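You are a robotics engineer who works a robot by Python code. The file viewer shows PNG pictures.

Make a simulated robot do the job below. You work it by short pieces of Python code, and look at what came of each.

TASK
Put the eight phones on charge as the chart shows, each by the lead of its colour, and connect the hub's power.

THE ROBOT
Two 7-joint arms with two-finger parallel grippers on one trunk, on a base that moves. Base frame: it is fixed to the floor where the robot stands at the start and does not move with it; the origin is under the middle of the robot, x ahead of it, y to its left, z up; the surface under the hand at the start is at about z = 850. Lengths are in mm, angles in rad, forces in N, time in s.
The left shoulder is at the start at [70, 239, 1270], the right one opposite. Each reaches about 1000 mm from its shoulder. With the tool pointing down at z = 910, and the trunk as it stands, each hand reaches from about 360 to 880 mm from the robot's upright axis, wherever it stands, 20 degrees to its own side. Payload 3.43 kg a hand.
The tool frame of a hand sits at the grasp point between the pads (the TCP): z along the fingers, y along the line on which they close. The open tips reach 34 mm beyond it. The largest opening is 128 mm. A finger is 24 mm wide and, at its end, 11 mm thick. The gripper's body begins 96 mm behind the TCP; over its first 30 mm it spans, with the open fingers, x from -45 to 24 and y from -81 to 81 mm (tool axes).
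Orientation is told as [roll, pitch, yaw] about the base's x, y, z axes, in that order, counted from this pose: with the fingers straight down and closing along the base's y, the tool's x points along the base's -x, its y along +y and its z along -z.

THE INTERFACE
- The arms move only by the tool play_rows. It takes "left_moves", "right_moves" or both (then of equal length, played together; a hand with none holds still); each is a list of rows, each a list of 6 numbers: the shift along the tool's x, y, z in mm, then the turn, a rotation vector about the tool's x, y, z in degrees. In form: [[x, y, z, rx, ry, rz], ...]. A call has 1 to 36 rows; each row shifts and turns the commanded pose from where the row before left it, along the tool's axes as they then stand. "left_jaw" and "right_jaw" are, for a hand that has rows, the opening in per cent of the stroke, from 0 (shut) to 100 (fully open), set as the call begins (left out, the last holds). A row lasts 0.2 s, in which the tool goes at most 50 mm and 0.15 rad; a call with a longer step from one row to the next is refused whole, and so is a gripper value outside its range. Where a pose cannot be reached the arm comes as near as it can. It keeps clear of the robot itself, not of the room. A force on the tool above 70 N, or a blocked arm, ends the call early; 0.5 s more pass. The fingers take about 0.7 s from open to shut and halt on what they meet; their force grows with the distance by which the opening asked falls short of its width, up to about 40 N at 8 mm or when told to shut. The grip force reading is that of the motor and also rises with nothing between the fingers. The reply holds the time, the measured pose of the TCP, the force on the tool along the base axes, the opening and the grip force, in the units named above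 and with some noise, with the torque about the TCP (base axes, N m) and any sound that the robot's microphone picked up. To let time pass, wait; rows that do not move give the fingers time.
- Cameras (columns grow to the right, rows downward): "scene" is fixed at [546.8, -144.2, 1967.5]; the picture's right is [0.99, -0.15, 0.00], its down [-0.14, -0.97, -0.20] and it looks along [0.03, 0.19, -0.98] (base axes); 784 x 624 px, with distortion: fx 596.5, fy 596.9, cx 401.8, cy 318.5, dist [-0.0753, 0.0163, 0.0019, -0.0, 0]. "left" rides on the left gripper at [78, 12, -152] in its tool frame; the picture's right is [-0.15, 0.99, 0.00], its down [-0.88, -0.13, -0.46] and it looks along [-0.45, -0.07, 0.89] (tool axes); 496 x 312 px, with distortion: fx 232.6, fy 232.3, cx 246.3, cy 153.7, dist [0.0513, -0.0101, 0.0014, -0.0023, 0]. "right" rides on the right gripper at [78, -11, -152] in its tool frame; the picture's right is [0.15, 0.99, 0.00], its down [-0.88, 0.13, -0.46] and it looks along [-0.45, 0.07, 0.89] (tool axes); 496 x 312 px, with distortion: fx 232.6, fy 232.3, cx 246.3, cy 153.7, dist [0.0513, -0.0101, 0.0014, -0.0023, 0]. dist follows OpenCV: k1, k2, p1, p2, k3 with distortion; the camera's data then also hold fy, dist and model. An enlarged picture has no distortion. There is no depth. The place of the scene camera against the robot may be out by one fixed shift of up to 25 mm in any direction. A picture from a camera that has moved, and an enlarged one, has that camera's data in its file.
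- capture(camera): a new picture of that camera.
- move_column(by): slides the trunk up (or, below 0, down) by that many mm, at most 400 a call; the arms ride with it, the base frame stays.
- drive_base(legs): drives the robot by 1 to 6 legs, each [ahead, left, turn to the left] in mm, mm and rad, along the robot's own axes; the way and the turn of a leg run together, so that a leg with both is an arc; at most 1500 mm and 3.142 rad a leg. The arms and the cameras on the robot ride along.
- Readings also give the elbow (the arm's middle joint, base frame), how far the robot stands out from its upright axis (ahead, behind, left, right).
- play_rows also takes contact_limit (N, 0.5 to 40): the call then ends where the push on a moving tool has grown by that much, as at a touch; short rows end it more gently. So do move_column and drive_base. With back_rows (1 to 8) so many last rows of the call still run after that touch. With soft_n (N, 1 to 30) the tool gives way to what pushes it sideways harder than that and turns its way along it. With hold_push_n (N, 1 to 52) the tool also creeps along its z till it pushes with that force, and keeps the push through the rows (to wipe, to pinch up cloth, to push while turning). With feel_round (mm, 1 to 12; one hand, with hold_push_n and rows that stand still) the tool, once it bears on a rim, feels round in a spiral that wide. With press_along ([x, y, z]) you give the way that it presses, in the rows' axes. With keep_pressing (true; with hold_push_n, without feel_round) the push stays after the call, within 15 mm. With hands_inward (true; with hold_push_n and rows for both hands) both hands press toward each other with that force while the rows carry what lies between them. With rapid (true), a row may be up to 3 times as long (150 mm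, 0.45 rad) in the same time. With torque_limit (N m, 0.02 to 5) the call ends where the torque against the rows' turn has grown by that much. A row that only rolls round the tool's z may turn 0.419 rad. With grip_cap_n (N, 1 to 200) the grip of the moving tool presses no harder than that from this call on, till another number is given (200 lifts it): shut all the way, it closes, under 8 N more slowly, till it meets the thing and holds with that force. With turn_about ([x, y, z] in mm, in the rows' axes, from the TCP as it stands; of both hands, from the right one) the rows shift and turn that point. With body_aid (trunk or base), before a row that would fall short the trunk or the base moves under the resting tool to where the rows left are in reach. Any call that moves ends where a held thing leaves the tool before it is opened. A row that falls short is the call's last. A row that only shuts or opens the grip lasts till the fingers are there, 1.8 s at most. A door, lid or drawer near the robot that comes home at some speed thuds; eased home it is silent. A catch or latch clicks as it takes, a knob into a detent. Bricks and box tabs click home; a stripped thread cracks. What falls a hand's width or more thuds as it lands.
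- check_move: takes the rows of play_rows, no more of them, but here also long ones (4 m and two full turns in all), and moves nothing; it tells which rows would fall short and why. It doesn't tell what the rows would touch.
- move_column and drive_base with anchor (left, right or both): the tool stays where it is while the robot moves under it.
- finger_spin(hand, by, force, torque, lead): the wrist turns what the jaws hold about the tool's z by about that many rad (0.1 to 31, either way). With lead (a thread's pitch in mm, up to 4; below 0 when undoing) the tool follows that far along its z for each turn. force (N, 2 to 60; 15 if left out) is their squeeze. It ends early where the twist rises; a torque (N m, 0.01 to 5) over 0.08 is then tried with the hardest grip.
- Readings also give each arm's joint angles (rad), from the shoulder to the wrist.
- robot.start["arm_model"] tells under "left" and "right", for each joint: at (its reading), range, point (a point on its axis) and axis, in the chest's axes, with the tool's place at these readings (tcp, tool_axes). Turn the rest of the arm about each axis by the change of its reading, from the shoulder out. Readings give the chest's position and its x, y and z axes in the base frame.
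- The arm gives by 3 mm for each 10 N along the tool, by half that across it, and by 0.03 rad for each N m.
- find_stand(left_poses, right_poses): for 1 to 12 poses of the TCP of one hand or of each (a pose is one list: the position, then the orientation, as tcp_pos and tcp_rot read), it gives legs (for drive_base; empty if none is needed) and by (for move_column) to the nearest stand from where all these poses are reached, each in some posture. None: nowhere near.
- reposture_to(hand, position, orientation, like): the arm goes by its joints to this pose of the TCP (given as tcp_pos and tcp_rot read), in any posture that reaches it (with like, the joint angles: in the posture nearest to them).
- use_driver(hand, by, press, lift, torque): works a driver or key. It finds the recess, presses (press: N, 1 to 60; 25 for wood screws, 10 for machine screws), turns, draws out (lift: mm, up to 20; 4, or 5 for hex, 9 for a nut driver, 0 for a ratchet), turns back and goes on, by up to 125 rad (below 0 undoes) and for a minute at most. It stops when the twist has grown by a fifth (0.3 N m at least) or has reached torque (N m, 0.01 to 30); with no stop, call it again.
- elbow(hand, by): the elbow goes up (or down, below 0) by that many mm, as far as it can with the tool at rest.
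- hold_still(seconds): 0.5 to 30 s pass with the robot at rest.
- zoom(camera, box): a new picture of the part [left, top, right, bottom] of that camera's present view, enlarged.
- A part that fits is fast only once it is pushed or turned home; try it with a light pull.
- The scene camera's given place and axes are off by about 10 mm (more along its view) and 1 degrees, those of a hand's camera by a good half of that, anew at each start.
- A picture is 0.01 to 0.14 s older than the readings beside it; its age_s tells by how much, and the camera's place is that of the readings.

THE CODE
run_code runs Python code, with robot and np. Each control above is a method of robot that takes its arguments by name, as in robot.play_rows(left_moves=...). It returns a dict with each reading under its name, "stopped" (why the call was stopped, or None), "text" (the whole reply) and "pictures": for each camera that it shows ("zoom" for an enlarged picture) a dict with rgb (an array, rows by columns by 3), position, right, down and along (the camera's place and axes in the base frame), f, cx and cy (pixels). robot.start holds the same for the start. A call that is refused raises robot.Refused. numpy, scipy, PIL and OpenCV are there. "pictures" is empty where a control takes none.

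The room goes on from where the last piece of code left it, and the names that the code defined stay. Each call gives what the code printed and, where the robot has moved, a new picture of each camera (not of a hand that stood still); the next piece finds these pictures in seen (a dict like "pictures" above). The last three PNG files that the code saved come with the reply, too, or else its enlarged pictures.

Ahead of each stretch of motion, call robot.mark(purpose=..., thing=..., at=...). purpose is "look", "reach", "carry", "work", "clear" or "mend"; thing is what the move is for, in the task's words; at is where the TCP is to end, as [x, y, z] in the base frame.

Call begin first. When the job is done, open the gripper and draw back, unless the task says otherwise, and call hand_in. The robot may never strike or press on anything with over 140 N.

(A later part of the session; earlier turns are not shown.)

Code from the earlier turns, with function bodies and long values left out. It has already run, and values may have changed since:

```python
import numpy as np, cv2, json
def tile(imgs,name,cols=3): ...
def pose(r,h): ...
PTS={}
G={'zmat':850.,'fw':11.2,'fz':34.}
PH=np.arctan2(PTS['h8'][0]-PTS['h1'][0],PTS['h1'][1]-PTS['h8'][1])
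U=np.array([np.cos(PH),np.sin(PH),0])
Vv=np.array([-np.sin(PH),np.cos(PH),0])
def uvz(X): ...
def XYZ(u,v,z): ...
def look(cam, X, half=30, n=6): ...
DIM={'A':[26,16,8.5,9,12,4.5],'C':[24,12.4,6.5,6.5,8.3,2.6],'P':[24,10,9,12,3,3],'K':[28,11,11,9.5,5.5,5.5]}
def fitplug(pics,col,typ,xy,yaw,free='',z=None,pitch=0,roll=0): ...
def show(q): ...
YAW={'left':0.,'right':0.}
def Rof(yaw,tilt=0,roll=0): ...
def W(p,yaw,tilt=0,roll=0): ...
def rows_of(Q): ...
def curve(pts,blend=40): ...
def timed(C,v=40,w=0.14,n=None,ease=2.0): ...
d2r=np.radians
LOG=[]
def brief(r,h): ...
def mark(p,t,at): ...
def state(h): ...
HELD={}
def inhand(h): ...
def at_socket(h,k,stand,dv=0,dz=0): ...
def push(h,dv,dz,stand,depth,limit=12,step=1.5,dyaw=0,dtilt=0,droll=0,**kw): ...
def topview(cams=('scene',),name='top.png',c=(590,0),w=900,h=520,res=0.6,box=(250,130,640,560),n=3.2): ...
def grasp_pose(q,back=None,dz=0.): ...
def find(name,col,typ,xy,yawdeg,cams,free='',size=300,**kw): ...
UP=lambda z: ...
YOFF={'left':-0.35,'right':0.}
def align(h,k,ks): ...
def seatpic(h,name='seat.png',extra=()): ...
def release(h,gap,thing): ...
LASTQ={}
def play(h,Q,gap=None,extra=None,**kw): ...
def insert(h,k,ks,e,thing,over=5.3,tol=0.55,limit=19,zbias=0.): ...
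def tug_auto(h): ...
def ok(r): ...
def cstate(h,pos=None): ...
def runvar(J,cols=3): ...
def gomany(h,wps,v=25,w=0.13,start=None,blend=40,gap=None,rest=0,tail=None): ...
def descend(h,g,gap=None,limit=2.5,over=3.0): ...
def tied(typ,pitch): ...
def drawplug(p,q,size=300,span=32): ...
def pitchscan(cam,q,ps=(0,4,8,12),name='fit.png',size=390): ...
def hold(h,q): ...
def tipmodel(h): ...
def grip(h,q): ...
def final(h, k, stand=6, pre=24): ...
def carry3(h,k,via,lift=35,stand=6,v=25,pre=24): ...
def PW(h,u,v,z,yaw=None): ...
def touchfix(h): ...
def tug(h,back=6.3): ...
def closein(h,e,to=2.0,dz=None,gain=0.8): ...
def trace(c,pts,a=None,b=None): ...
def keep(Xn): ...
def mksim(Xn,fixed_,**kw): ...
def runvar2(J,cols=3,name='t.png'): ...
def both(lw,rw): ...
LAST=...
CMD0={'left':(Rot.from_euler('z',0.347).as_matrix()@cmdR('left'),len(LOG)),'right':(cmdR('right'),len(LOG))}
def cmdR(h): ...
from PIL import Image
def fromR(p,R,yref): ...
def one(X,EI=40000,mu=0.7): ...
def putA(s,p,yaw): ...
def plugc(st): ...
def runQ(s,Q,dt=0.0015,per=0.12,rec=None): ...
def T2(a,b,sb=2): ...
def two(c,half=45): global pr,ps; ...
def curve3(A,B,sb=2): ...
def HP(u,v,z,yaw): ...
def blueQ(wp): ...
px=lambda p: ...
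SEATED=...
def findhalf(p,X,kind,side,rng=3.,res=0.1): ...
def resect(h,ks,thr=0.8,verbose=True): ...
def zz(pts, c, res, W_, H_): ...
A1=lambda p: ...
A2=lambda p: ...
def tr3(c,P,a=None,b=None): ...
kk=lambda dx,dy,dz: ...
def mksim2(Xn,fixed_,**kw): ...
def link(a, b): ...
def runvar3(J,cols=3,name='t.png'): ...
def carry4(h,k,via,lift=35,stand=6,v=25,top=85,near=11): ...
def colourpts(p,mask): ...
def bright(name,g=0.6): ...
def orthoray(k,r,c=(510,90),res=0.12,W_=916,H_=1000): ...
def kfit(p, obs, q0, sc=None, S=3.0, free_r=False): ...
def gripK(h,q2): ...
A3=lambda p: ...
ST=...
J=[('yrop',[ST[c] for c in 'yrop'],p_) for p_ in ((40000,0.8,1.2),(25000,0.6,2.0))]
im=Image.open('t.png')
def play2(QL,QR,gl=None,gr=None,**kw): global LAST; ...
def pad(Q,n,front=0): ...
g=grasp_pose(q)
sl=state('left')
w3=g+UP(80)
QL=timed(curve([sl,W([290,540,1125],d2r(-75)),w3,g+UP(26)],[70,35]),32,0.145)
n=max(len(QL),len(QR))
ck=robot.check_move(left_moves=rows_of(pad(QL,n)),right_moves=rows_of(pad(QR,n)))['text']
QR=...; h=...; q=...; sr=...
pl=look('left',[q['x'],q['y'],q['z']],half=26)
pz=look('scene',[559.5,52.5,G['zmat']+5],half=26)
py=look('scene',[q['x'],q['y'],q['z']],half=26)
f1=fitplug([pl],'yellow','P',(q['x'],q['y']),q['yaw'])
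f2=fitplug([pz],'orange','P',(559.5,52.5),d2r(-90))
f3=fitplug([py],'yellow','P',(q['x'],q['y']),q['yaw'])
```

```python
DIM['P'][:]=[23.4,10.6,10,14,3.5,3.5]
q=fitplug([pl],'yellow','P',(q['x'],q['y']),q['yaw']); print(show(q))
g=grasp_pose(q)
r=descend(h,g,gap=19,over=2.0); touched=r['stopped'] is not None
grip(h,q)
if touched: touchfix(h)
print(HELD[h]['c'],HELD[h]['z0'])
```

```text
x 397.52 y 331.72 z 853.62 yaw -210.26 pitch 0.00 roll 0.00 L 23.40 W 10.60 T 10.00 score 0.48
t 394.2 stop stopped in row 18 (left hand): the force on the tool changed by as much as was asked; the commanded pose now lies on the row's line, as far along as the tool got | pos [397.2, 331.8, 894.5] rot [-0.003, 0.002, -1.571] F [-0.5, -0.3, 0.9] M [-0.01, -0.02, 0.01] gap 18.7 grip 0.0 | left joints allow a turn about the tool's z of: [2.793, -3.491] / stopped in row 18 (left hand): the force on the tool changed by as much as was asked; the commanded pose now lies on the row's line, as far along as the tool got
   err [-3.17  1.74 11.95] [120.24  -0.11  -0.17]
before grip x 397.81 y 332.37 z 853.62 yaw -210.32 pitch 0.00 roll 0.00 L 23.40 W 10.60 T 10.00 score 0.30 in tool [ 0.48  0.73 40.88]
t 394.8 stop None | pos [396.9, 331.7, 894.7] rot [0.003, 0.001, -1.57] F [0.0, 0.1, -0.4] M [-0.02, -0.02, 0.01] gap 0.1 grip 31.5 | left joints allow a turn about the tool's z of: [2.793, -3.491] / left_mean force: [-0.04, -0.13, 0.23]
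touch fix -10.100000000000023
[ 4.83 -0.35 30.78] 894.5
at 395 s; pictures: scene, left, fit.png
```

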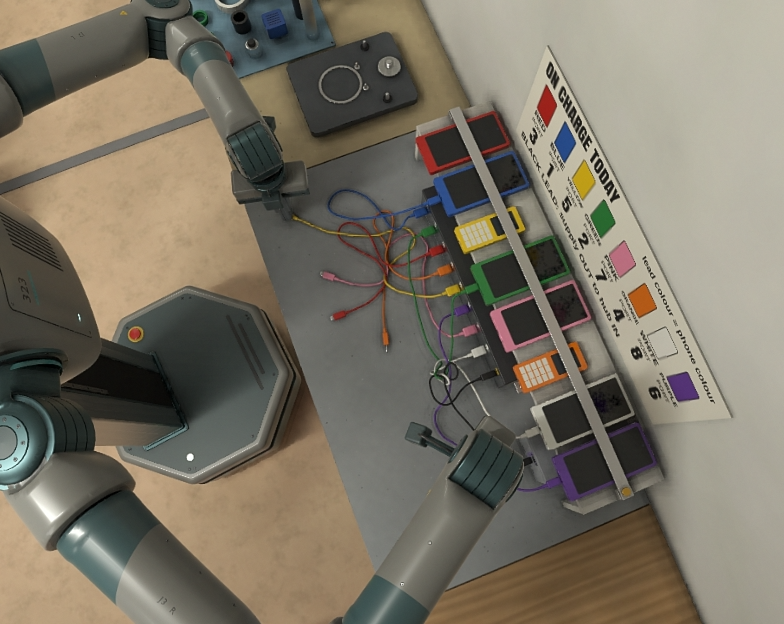

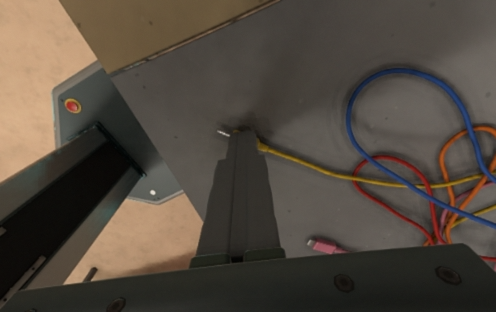

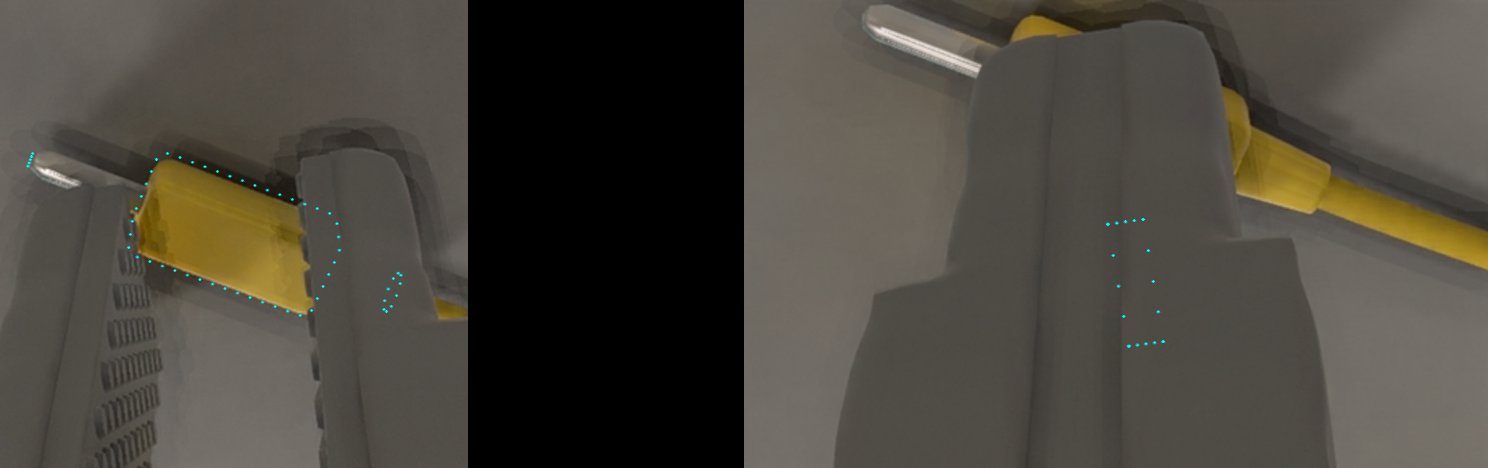

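```python
print([(l[0],len(l[1]),l[2],l[4]['stopped']) for l in LOG[-5:]])
print(state('left'),state('right'),YAW)
```

```text
[('right', 7, 0, None), ('right', 6, None, None), ('right', 2, 22, None), ('left', 23, 19, "stopped in row 18 (left hand): the force on the tool changed by as much as was asked; the commanded pose now lies on the row's line, as far along as the tool got"), ('left', 1, 0, None)]
[396.9  331.7  894.7   -1.57  -0.     0.  ] [ 650.7  -189.6  1059.3    -0.78   -0.     -0.  ] {'left': np.float64(-3.6696588506233248), 'right': np.float64(-0.7853981633974483)}
at 395 s; pictures: none, as the robot has not moved
```

```python
YAW['left']=-1.57
for hh in ('left','right'): CMD0[hh]=(Rof(*state(hh)[3:]),len(LOG))
def play2(QL,QR,gl=None,gr=None,**kw):
    global LAST
    a=dict(left_moves=rows_of(QL),right_moves=rows_of(QR))
    if gl is not None: a['left_jaw']=gl/1.28
    if gr is not None: a['right_jaw']=gr/1.28
    r=robot.play_rows(**a,**kw); LAST=r
    for hh,Q_ in (('left',QL),('right',QR)):
        LOG.append((hh,a[hh+'_moves'],None,kw,{k_:v_ for k_,v_ in r.items() if k_!='pictures'}))
        YAW[hh]=Q_[-1][3]; LASTQ[hh]=Q_[-1].copy(); brief(r,hh); e_=state(hh)-Q_[-1]; print('   err',e_[:3],np.degrees(e_[3:]))
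    return r
print(cstate('left'),cstate('right'))
h='left'; g=grasp_pose(q); s=cstate(h); mark('mend','yellow lead, phone plug',g)
w1=s+UP(9); w1[3]-=0.1
r=gomany(h,[w1,g+UP(21)],v=6,w=0.145,blend=[4],gap=20)
if r is not None:
    q=find('yellowS','yellow','P',(q['x'],q['y']),np.degrees(q['yaw']),['left'],size=500)
    print(np.degrees(cstate(h)[3]),np.degrees(state(h)[3]))
```

```text
[396.9  331.7  894.7   -1.57  -0.     0.  ] [ 650.7  -189.6  1059.3    -0.78   -0.     -0.  ]
t 398.8 stop None | pos [401.5, 329.8, 905.0] rot [0.001, -0.007, 2.614] F [0.1, 0.4, -0.6] M [0.02, 0.02, -0.01] gap 19.9 grip 0.0 | left joints allow a turn about the tool's z of: [0.524, -5.585]
   err [ 1.13 -0.26 -0.5 ] [0.03 0.4  0.06]
yellowS x 398.44 y 332.37 z 853.62 yaw -211.51 pitch 0.00 roll 0.00 L 23.40 W 10.60 T 10.00 score 0.50
-210.25596439354513 -210.2288323528028
at 399 s; pictures: scene, left, fit.png
```

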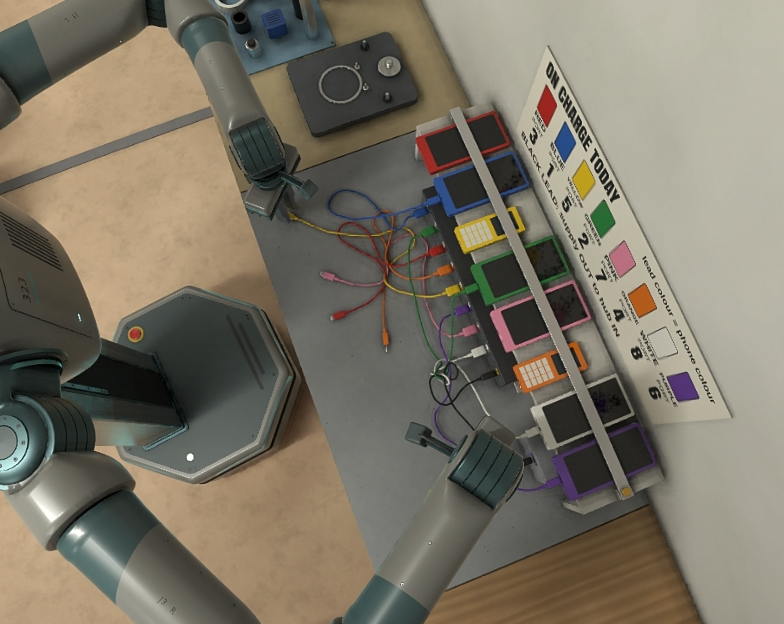

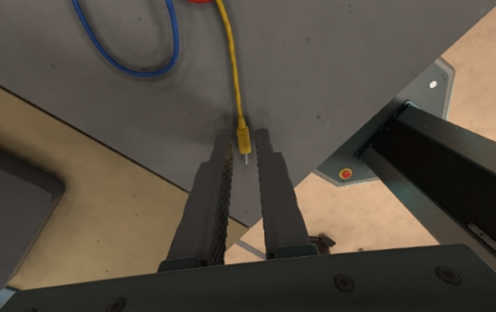

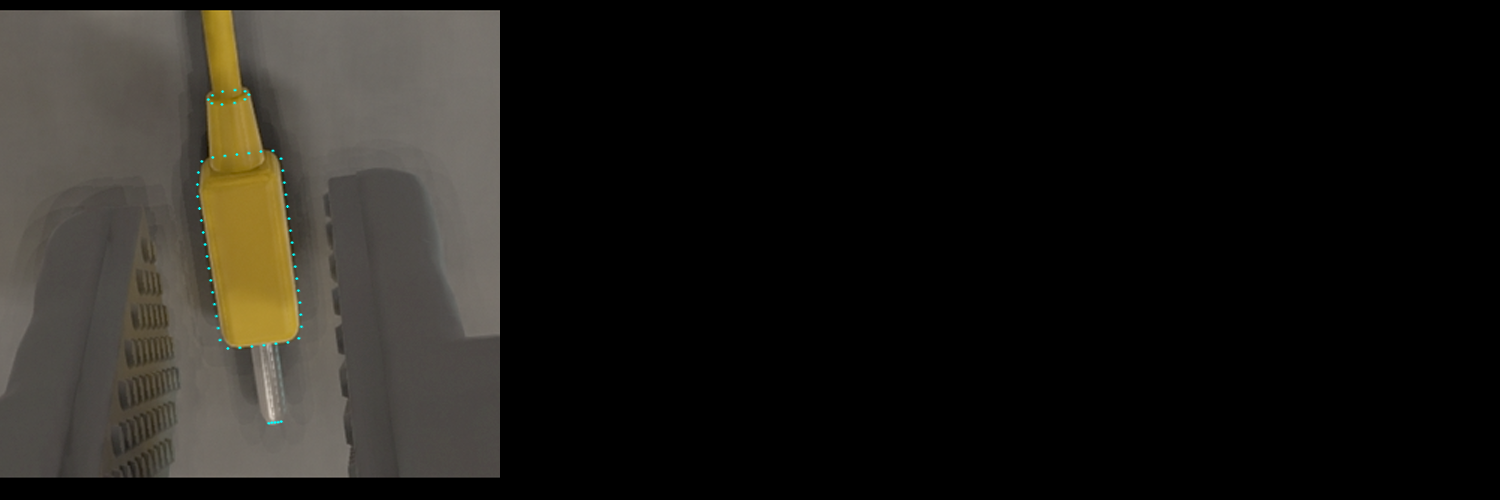

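```python
print(h, q)
print(state('left')); print(state('right'))
```

```text
left {'x': np.float64(398.4407872260552), 'y': np.float64(332.36805337231624), 'yaw': np.float64(-3.6916060636010495), 'z': np.float64(853.6231801642951), 'pitch': 0, 'roll': 0, 'L': 23.4, 'W': 10.6, 'T': 10, 'score': np.float64(0.4964710772037506), 'typ': 'P', 'col': 'yellow'}
[401.5  329.8  905.    -3.67   0.01   0.  ]
[ 650.7  -189.6  1059.2    -0.78   -0.     -0.  ]
at 399 s; pictures: none, as the robot has not moved
```

```python
g=grasp_pose(q); print(g, cstate(h))
mark('reach','yellow lead phone plug',g)
r=descend(h,g,gap=19,over=2.0); print(r['stopped']); print(state(h))
grip(h,q)
if r['stopped']: touchfix(h)
print(LAST['text'][:900])
```

```text
[401.25 330.64 884.5   -3.69   0.     0.  ] [401.5  329.8  905.    -3.67  -0.     0.  ]
t 401.4 stop stopped in row 10 (left hand): the force on the tool changed by as much as was asked; the commanded pose now lies on the row's line, as far along as the tool got | pos [401.2, 331.0, 884.3] rot [-0.001, -0.003, 2.596] F [-0.2, -1.3, 0.1] M [0.01, -0.03, 0.01] gap 19.2 grip 0.0 | left joints allow a turn about the tool's z of: [0.524, -5.585] / stopped in row 10 (left hand): the force on the tool changed by as much as was asked; the commanded pose now lies on the row's line, as far along as the tool got
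   err [-0.05  0.36  1.75] [ 0.25  0.17 -0.06]
stopped in row 10 (left hand): the force on the tool changed by as much as was asked; the commanded pose now lies on the row's line, as far along as the tool got
[401.2  331.   884.3   -3.69   0.    -0.  ]
before grip x 398.17 y 332.92 z 853.62 yaw -211.24 pitch 0.00 roll 0.00 L 23.40 W 10.60 T 10.00 score 0.43 in tool [-3.49 -0.04 30.69]
t 402.0 stop None | pos [400.2, 331.4, 884.4] rot [0.0, -0.005, 2.596] F [0.6, -0.3, 0.4] M [0.03, -0.01, 0.01] gap 8.7 grip 39.9 | left joints allow a turn about the tool's z of: [0.524, -5.585] / left_mean force: [-0.32, 0.07, 0.55]
touch fix 0.10000000000002274
time_s: 402.0
left_tcp_pos: [400.2, 331.4, 884.4]
left_tcp_rot: [0.0, -0.005, 2.596]
left_force: [0.6, -0.3, 0.4]
left_mean force: [-0.32, 0.07, 0.55]
left_moment: [0.03, -0.01, 0.01]
left_finger_gap: 8.7
left_grip_force: 39.9
left_joint angles: [1.276, 0.438, -1.639, 2.021, 1.244, -1.518, -2.431]
left_elbow: [263.8, 638.4, 1152.0]
right_tcp_pos: [650.8, -189.6, 1059.2]
right_tcp_rot: [-0.002, 0.0, -0.781]
right_force: [0.1, -0.7, -0.5]
right_mean force: [-0.1, 0.33, 0.14]
right_moment: [0.02, 0.03, -0.02]
right_finger_gap: 22.2
right_grip_force: 0.0
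right_joint angles: [1.63, 1.292, -1.569, 1.77, -1.548, 1.625, -1.534]
right_elbow: [390.7, -414.2, 1279.7]
left joints allow a turn about the tool's z of: [0.524, -5.585]
trunk travel left (down, up): [-751.0, 189.0]
robot x, y, heading: [-30.8, 115.7, 0.347]
stands out: [606.0, 299.0, 455.0, 715.0]
chest position: [-26.1, 117.0, 1269.5]
ch
at 402 s; pictures: scene, left, fit.png
```

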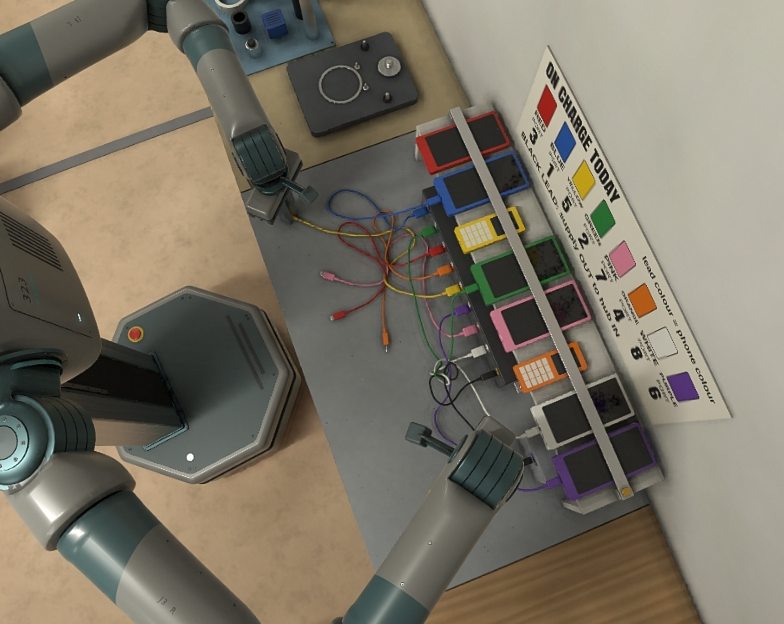

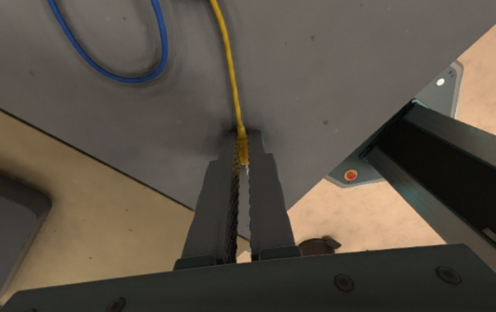

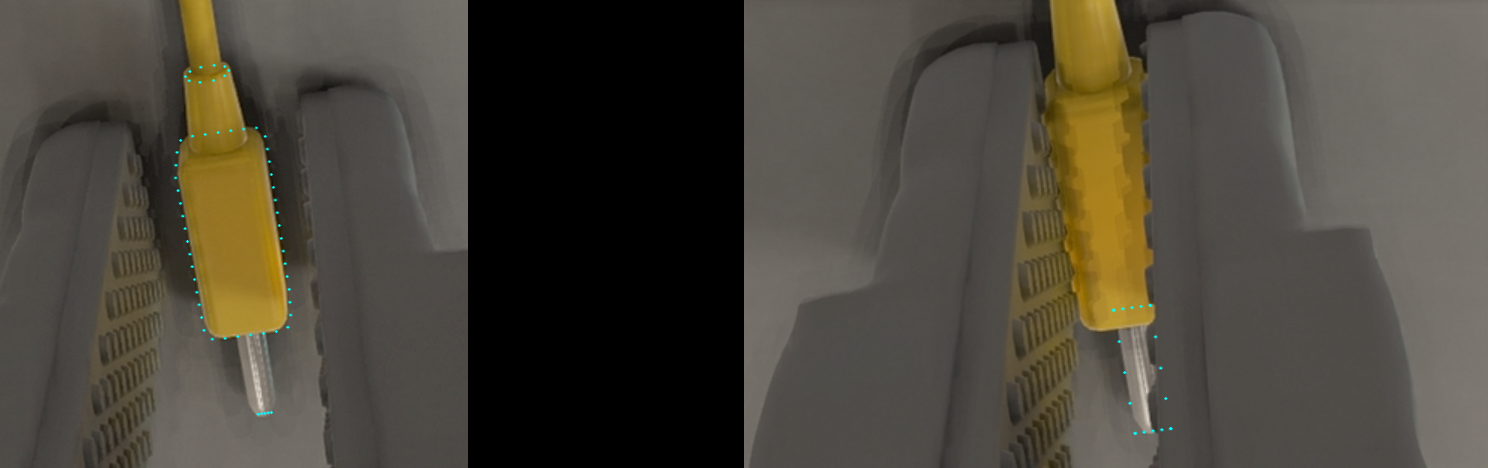

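```python
print({k:v for k,v in HELD[h].items() if k not in('ref','seat')})
topview()
```

```text
{'col': 'yellow', 'typ': 'P', 'c': array([-3.53, -0.35, 30.79]), 'tilt': np.float64(0.003), 'ax': array([-1.,  0.,  0.]), 'tip': array([-29.23,  -0.35,  30.86]), 'z0': np.float64(884.3)}
at 402 s; pictures: top.png
```

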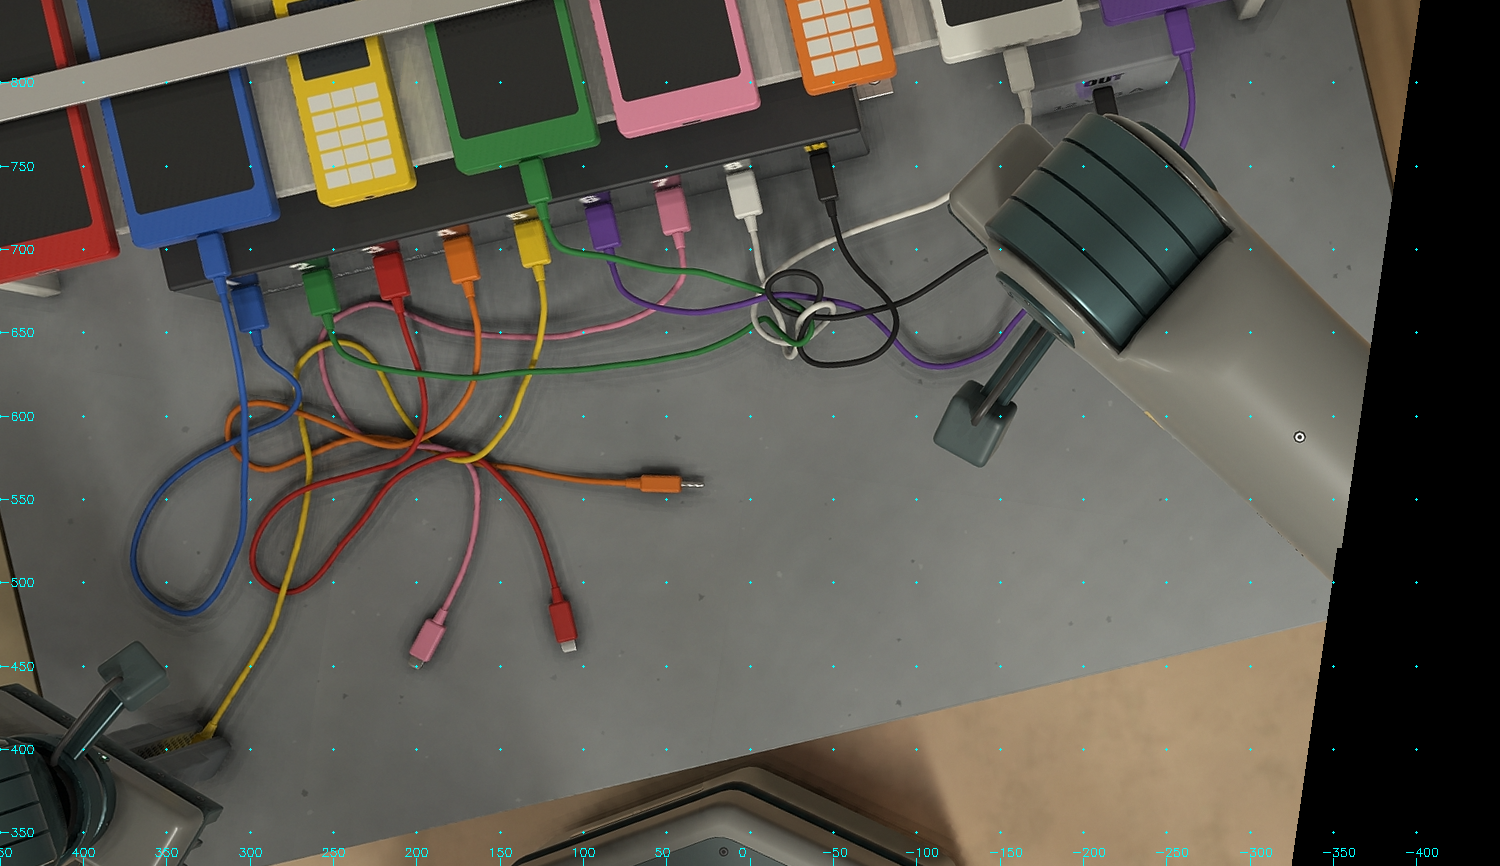

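```python
mark('carry','yellow lead phone plug',at_socket(h,'yellow',6))
r=carry3(h,'yellow',[PW(h,470,150,120,-150),PW(h,580,40,160,-30)])
if r is not None and r['stopped'] is None:
    e=align(h,'yellow',['yellow','blue','green','pink'])
```

```text
t 410.3 stop None | pos [677.8, 177.4, 1010.7] rot [0.002, -0.005, 0.234] F [-0.4, -0.9, -0.5] M [0.05, -0.03, -0.03] gap 8.7 grip 39.7 | left joints allow a turn about the tool's z of: [3.84, -2.094]
   err [-0.   -0.53  0.07] [0.36 0.11 0.11]
  port yellow [ 0.  -1.3  1.3] 0.66
  plug blue [ 0.81 -0.95  0.  ] yaw 0.2 score 0.38
  plug green [ 0.48 -1.28  0.  ] yaw 0.1 score 0.37
  port pink [-0.   -0.7   0.95] 0.98
resect ['blue', 'green', 'pink'] shift [-0.43  1.02 -0.39] rot [0.05 0.03 0.07] res [ 0.1 -0.5 -0.2  0.9  0.2 -0.3]
tip-socket [-6.5   0.81 -0.27] raw [-6.06 -0.27  0.13] lift 126.40000000000009 yaw,tilt,roll err [0.36 0.11 0.11]
at 410 s; pictures: scene, left, align.png
```

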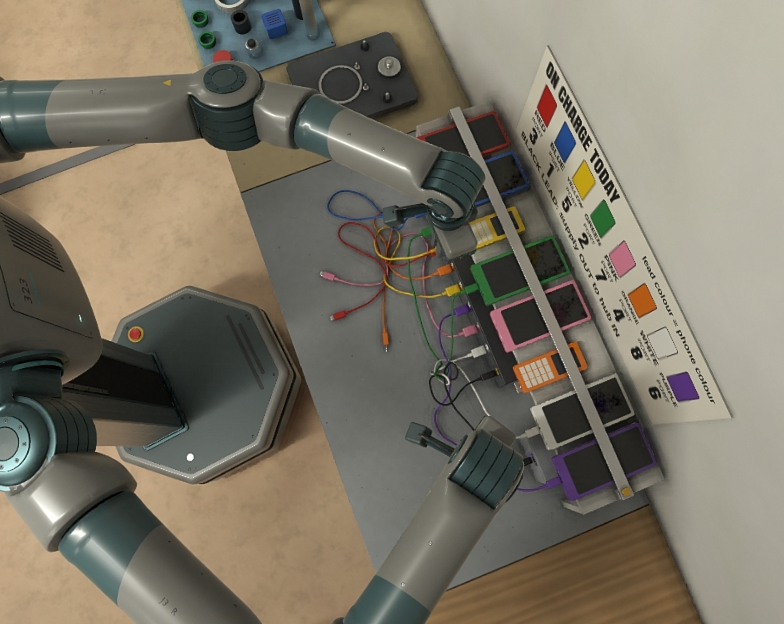

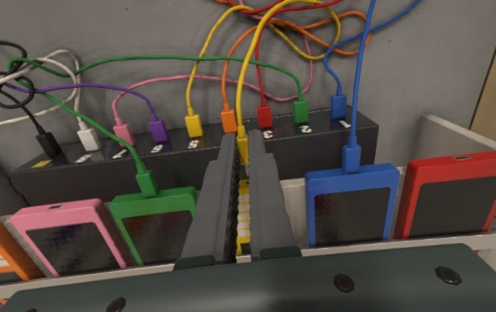

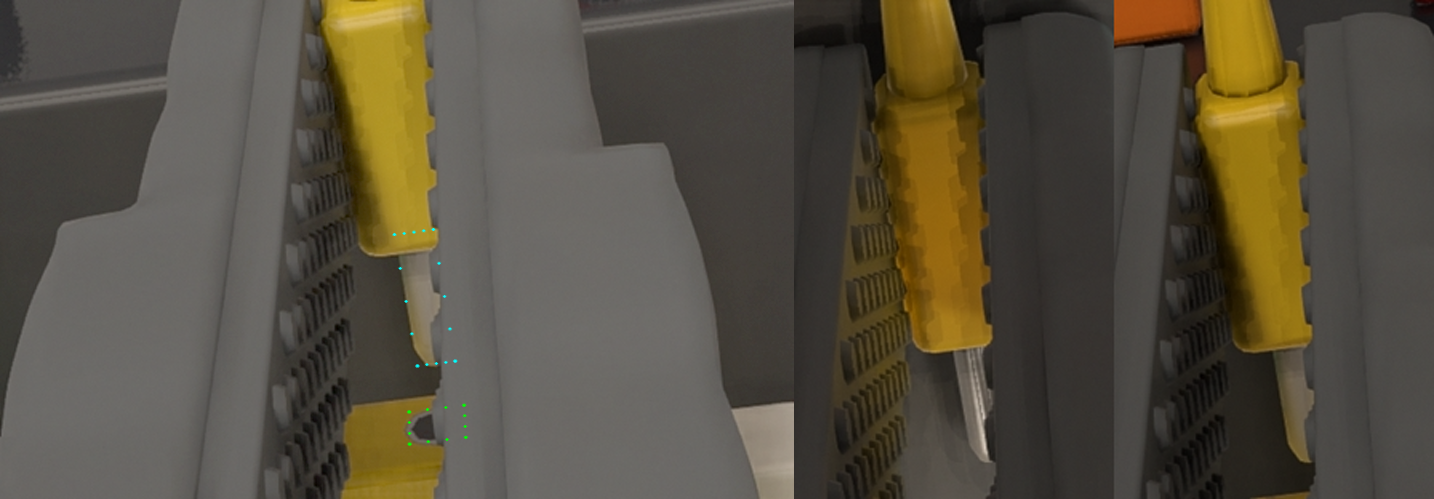

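```python
r=insert(h,'yellow',['yellow','blue','green','pink'],e,'yellow lead phone plug',over=5.3,tol=0.9)
print(r['text'][-400:] if r else None)
if ok(r): tug_auto(h)
```

```text
t 413.7 stop None | pos [696.2, 182.7, 1011.4] rot [-0.003, 0.003, 0.229] F [-8.4, -1.7, 0.1] M [-0.02, 0.21, 0.0] gap 8.7 grip 39.7 | left hand out of reach, approached as far as the arm can: row 16 (row 16: joint 2 at its end (1 is at the shoulder); short by 3.0 mm and 0.0 rad) / left joints allow a turn about the tool's z of: [3.665, -2.269]
   err [-6.91  0.27  0.43] [-0.29 -0.46 -0.29]
   moved [19.12  1.01  0.7 ] F [-8.57  0.24  0.1 ]
, -1.569, 1.772, -1.548, 1.625, -1.531]
right_elbow: [394.3, -411.0, 1280.3]
left joints allow a turn about the tool's z of: [3.665, -2.269]
trunk travel left (down, up): [-751.0, 189.0]
robot x, y, heading: [-30.8, 115.7, 0.346]
stands out: [762.0, 299.0, 315.0, 716.0]
chest position: [-27.1, 114.5, 1270.5]
chest axes: [[0.9406, 0.3395, -0.0032], [-0.3395, 0.9406, 0.0025], [0.0038, -0.0013, 1.0]]
at 414 s; pictures: scene, left, seat.png
```

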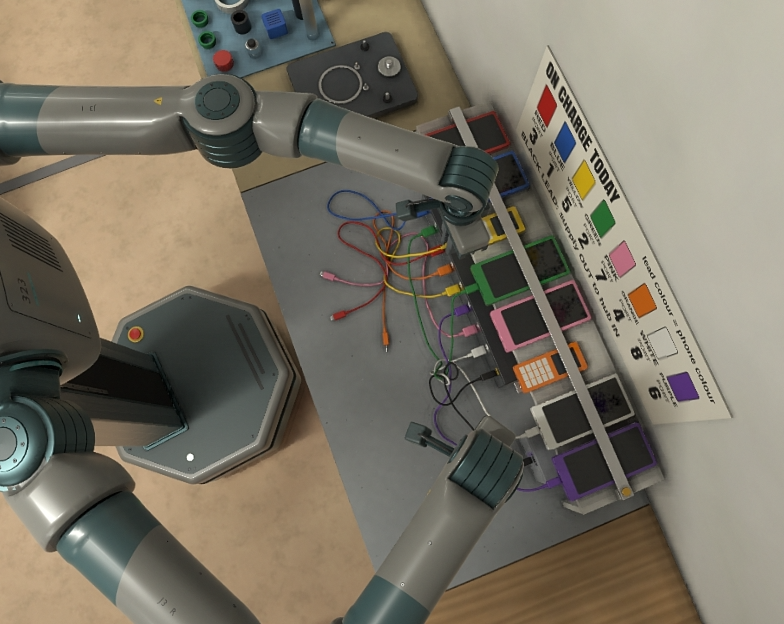

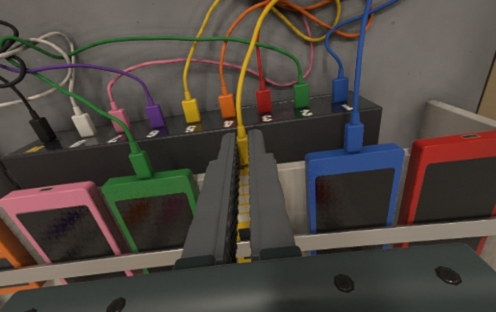

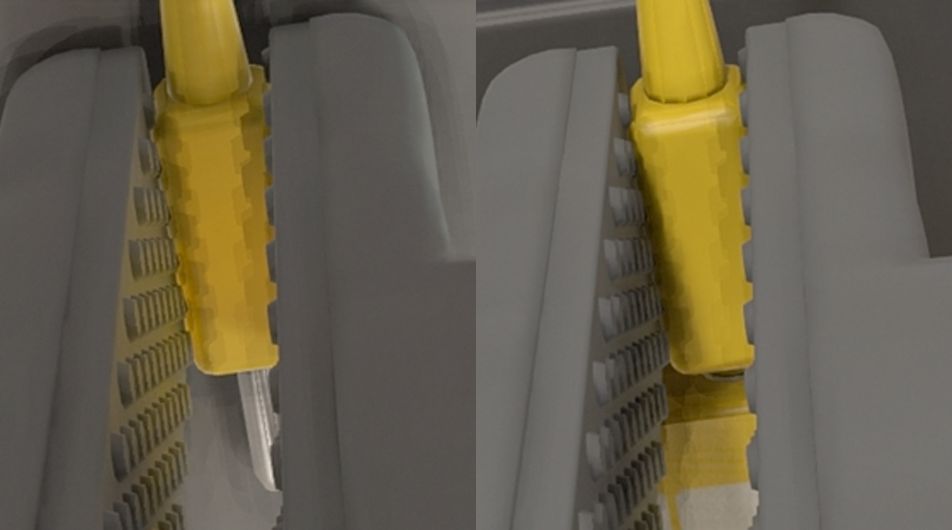

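```python
print(LAST['text'])
print(robot.start['arm_model']['left'])
s=state(h)
for d in (4,8,12):
    print(d, robot.check_move(left_moves=rows_of(np.array([s,s+W(U*d,0)])))['text'])
```

```text
time_s: 413.7
left_tcp_pos: [696.2, 182.7, 1011.4]
left_tcp_rot: [-0.003, 0.003, 0.229]
left_force: [-8.4, -1.7, 0.1]
left_moment: [-0.02, 0.21, 0.0]
left_finger_gap: 8.7
left_grip_force: 39.7
left_joint angles: [1.527, -0.393, -1.531, 0.442, 1.506, -1.557, 0.719]
left_elbow: [378.4, 310.7, 1256.0]
left hand out of reach, approached as far as the arm can: row 16 (row 16: joint 2 at its end (1 is at the shoulder); short by 3.0 mm and 0.0 rad)
right_tcp_pos: [650.5, -189.4, 1059.3]
right_tcp_rot: [-0.002, 0.0, -0.781]
right_force: [0.4, 0.8, -0.5]
right_moment: [-0.01, 0.03, -0.01]
right_finger_gap: 22.2
right_grip_force: 0.1
right_joint angles: [1.628, 1.29, -1.569, 1.772, -1.548, 1.625, -1.531]
right_elbow: [394.3, -411.0, 1280.3]
left joints allow a turn about the tool's z of: [3.665, -2.269]
trunk travel left (down, up): [-751.0, 189.0]
robot x, y, heading: [-30.8, 115.7, 0.346]
stands out: [762.0, 299.0, 315.0, 716.0]
chest position: [-27.1, 114.5, 1270.5]
chest axes: [[0.9406, 0.3395, -0.0032], [-0.3395, 0.9406, 0.0025], [0.0038, -0.0013, 1.0]]
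{'at': [1.73643, 0.7374, -1.17914, 1.97048, 1.89874, -1.97432, 1.32453], 'range': [[-1.15192, 2.96706], [-0.40143, 2.56563], [-2.56563, 2.56563], [0.03491, 2.51327], [-2.86234, 2.86234], [-2.00713, 2.00713], [-3.00197, 3.00197]], 'point': [[64.8, 163.1, 0.7], [64.8, 239.2, 0.7], [158.6, 325.7, 16.8], [395.2, 504.9, 70.0], [447.9, 420.4, 122.4], [498.5, 216.2, 212.6], [498.9, 216.2, 157.6]], 'axis': [[0.0, -1.0, -0.0002], [-0.169, -0.0002, 0.9856], [-0.7296, -0.6724, -0.1252], [0.4091, -0.2824, -0.8677], [-0.221, 0.892, -0.3944], [-0.9699, -0.2433, -0.0069], [-0.0071, 0.0001, 1.0]], 'slides': [False, False, False, False, False, False, False], 'tcp': [500.2, 216.2, -23.4], 'tool_axes': [[-1.0, 0.0006, -0.0071], [0.0006, 1.0, -0.0001], [0.0071, -0.0001, -1.0]]}
4 every row is in reach
8 left hand would fall short: row 1 (row 1: joint 2 at its end (1 is at the shoulder); short by 7.0 mm and 0.0 rad; no clear posture reaches the last pose from here; it does with the base 100.0 mm ahead and 0.0 to the left; it does with the tool turned by [-0.14, -0.227, 0.0] rad about the base axes; with body_aid the robot looks for a place from which the rows are in reach)
12 left hand would fall short: row 1 (row 1: joint 2 at its end (1 is at the shoulder); short by 11.0 mm and 0.0 rad; no clear posture reaches the last pose from here; it does with the base 100.0 mm ahead and 0.0 to the left; it does with the tool turned by [0.122, -0.506, 0.0] rad about the base axes; with body_aid the robot looks for a place from which the rows are in reach)
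at 414 s; pictures: scene
```

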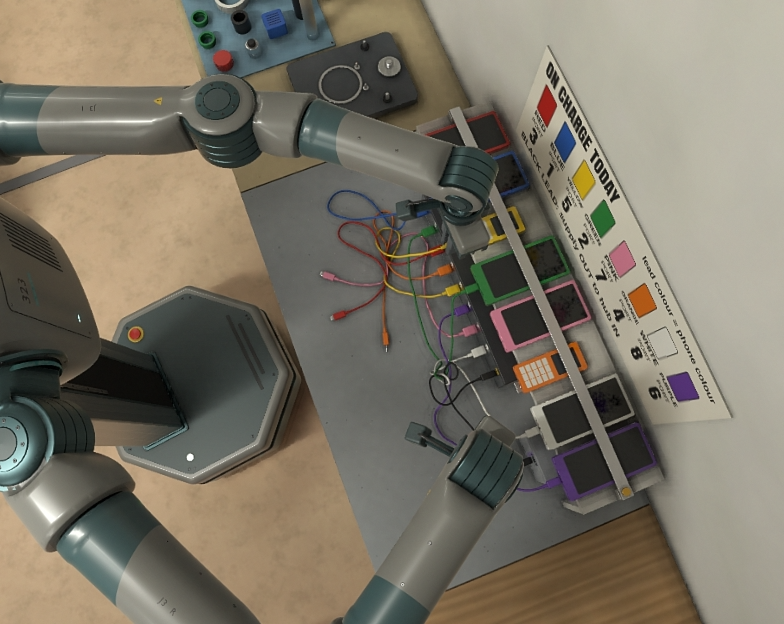

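```python
print(LASTQ[h], state(h))
```

```text
[ 703.11  182.43 1010.97    0.23    0.01    0.  ] [ 696.2   182.7  1011.4     0.23   -0.     -0.  ]
at 414 s; pictures: none, as the robot has not moved
```

```python
s0=state(h)
mark('mend','yellow lead phone plug',s0-W(8*U,0))
r=play(h,np.array([s0,s0-W(1.8*U,0),s0-W(3.2*U,0)])); print(uvz(state(h)[:3]-s0[:3]),uvz(np.array(r[h+'_force'])))
s=state(h)
r=play(h,np.array([s,s-W(1*U,0),s-W(4.5*U,0),s-W(7.5*U,0)]),gap=14); print(uvz(state(h)[:3]-s0[:3]))
seatpic(h)
```

```text
t 414.4 stop None | pos [696.1, 182.7, 1011.3] rot [-0.005, -0.002, 0.231] F [-3.7, -2.8, 1.2] M [-0.02, 0.08, -0.02] gap 8.7 grip 40.3 | left joints allow a turn about the tool's z of: [3.665, -2.269]
   err [ 3.02  0.72 -0.1 ] [ 0.11  0.29 -0.11]
[-0.1   0.02 -0.1 ] [-4.24 -1.89  1.2 ]
t 415.4 stop None | pos [688.7, 181.5, 1009.2] rot [-0.003, -0.004, 0.231] F [-0.7, -0.7, -0.2] M [0.0, -0.02, -0.01] gap 13.7 grip 0.1 | left joints allow a turn about the tool's z of: [3.665, -2.094]
   err [-0.09  0.49 -2.1 ] [0.   0.11 0.11]
[-7.58  0.52 -2.2 ]
at 415 s; pictures: scene, left, seat.png
```

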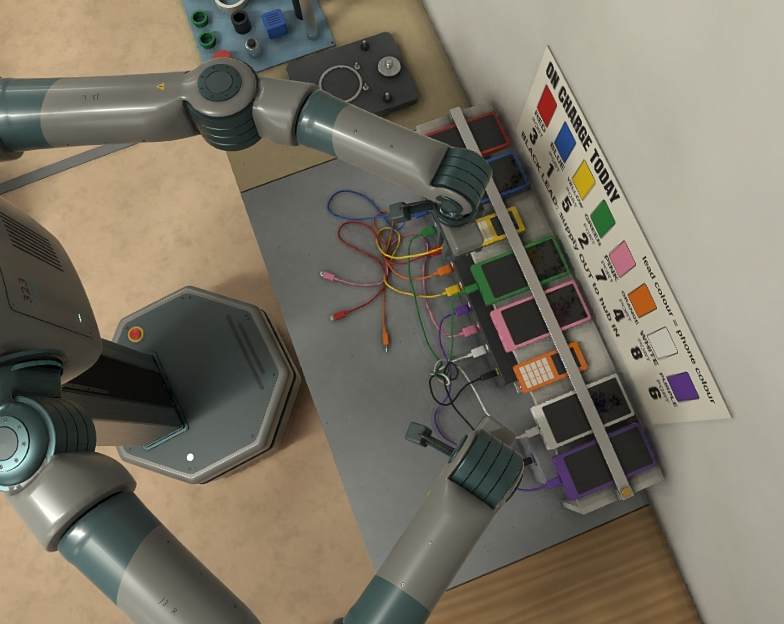

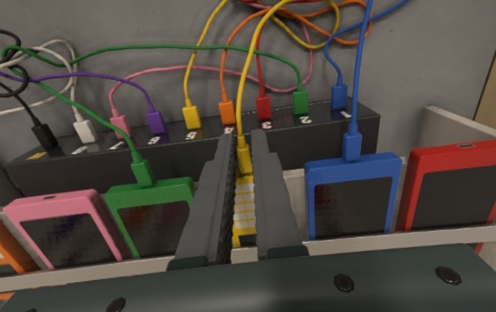

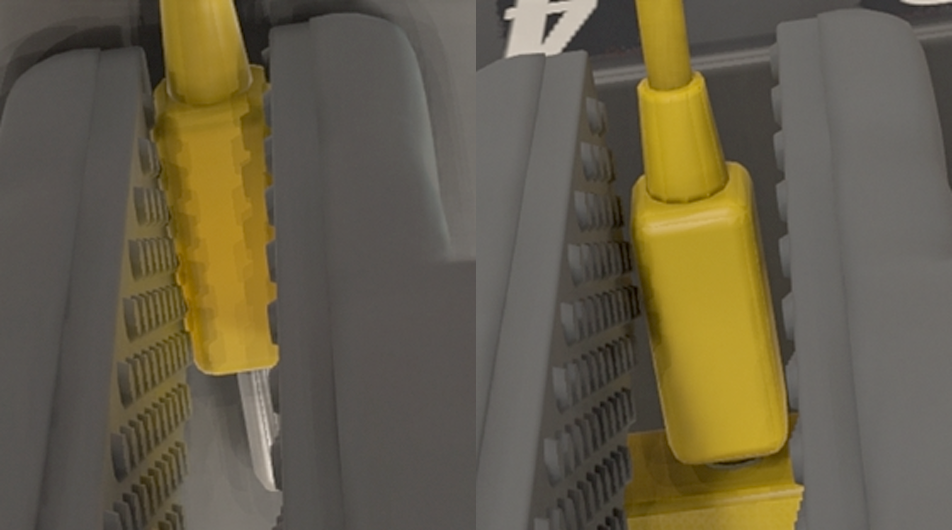

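```python
X=PTS['yellow']-U*(11.7+1.4); p=look(h,X,half=22)
q2=fitplug([p],'yellow','P',X[:2],PH,z=X[2]); t,R=pose(LAST,h); c=R.T@(np.array([q2['x'],q2['y'],q2['z']])-t); print(show(q2),'in tool',c)
dv=float(np.clip(c[1]-YOFF[h],-1,1)); print('dv',dv)
mark('work','yellow lead phone plug',state(h)+W(2*U,0))
s=state(h)
r=play(h,np.array([s,s+W(dv*Vv,0),s+W(dv*Vv,0)]),gap=0); HELD[h]['ref']=inhand(h)
r=push(h,0,0,0.2,7.3,limit=19,step=1.2); HELD[h]['seat']=seatpic(h)
print([l for l in r['text'].split('\n') if 'snap' in l or 'short' in l or 'sound' in l])
if ok(r): tug_auto(h)
```

```text
x 700.01 y 182.84 z 979.85 yaw 12.59 pitch 0.00 roll 0.00 L 23.40 W 10.60 T 10.00 score 0.31 in tool [-11.2  -1.2  29.4]
dv -0.8498919503966355
t 416.1 stop None | pos [687.9, 180.8, 1010.2] rot [-0.001, 0.001, 0.232] F [-1.8, -0.2, 0.7] M [-0.02, 0.09, 0.04] gap 9.0 grip 40.0 | left joints allow a turn about the tool's z of: [3.665, -2.094]
   err [-0.99  0.13  1.  ] [ 0.06 -0.29  0.11]
t 418.3 stop None | pos [689.4, 180.4, 1010.4] rot [0.002, 0.018, 0.233] F [-15.7, -0.2, -0.1] M [-0.03, 0.43, 0.05] gap 8.9 grip 40.0 | left joints allow a turn about the tool's z of: [3.665, -2.269] / heard: snap
   err [-5.81 -2.09  0.2 ] [ 0.06 -0.97  0.17]
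   moved [ 1.37 -0.73  0.2 ] F [-15.34   3.35  -0.1 ]
['heard: snap']
t 419.5 stop None | pos [690.6, 180.4, 1009.9] rot [-0.001, -0.003, 0.231] F [2.6, 0.6, -0.3] M [0.0, -0.06, -0.03] gap 8.9 grip 40.3 | left joints allow a turn about the tool's z of: [3.665, -2.094] / left_mean force: [2.28, 0.58, -0.12]
   err [ 8.99  1.81 -0.5 ] [-0.11  1.2  -0.17]
   moved [ 1.17 -0.27 -0.5 ] pull [ 2.35  0.05 -0.12]
at 420 s; pictures: scene, left, seat.png
```

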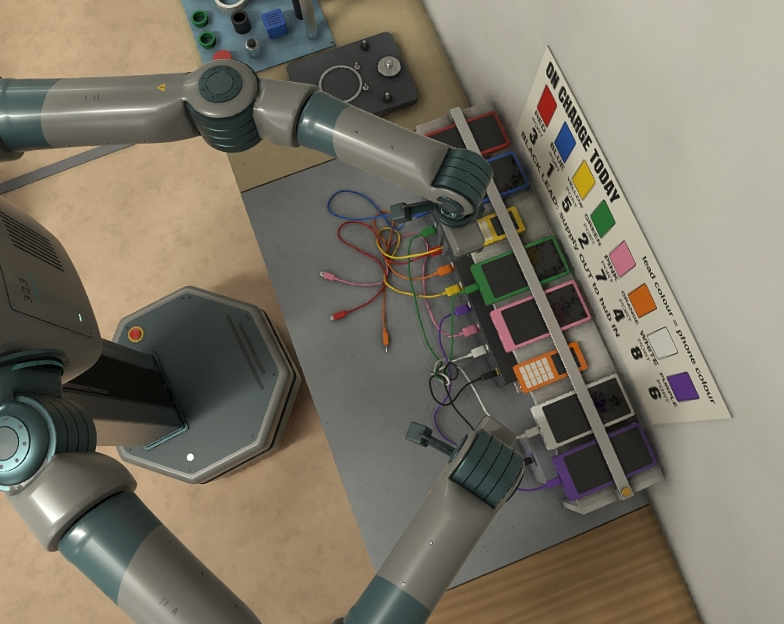

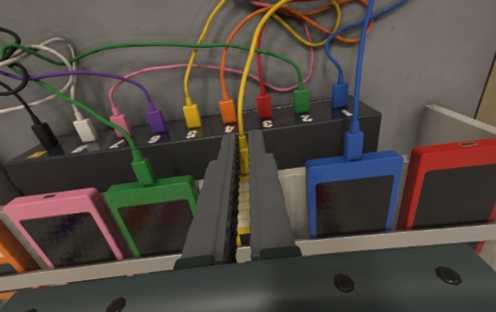

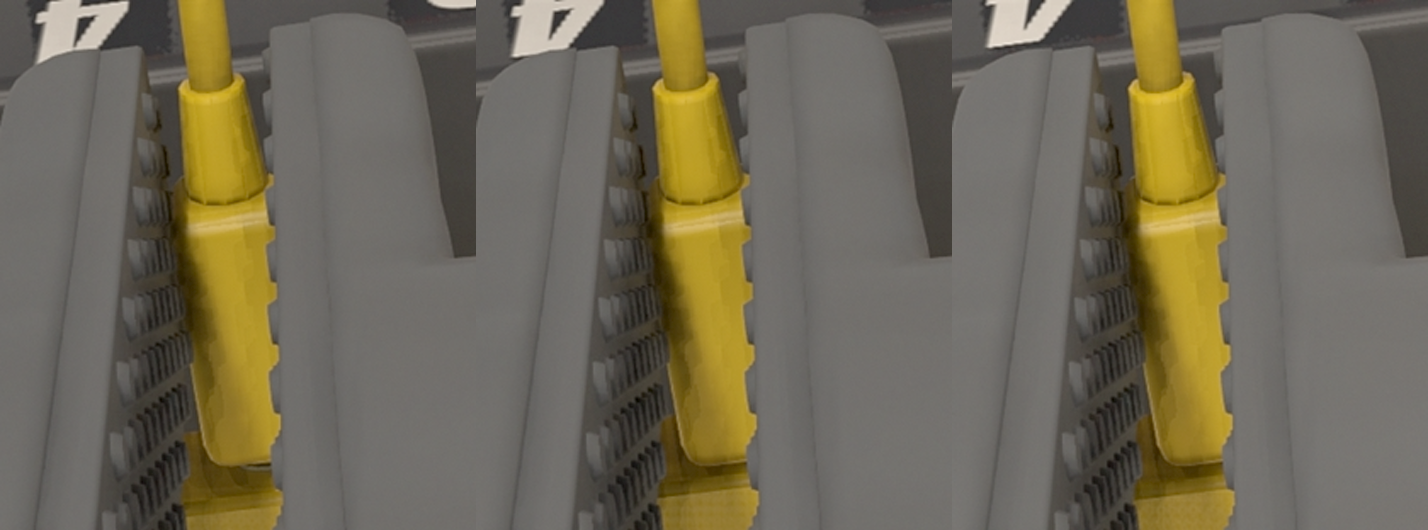

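```python
SEATED['yellow']=('yellow','P')
q=find('redS','red','C',(476,113),-168,['scene'])
topview(c=(590,170),w=500,h=380,res=0.36,box=(300,170,480,370),n=5)
```

```text
redS x 477.02 y 111.81 z 852.02 yaw -166.70 pitch 0.00 roll 0.00 L 23.70 W 12.30 T 6.80 score 0.52
at 420 s; pictures: fit.png, top.png
```

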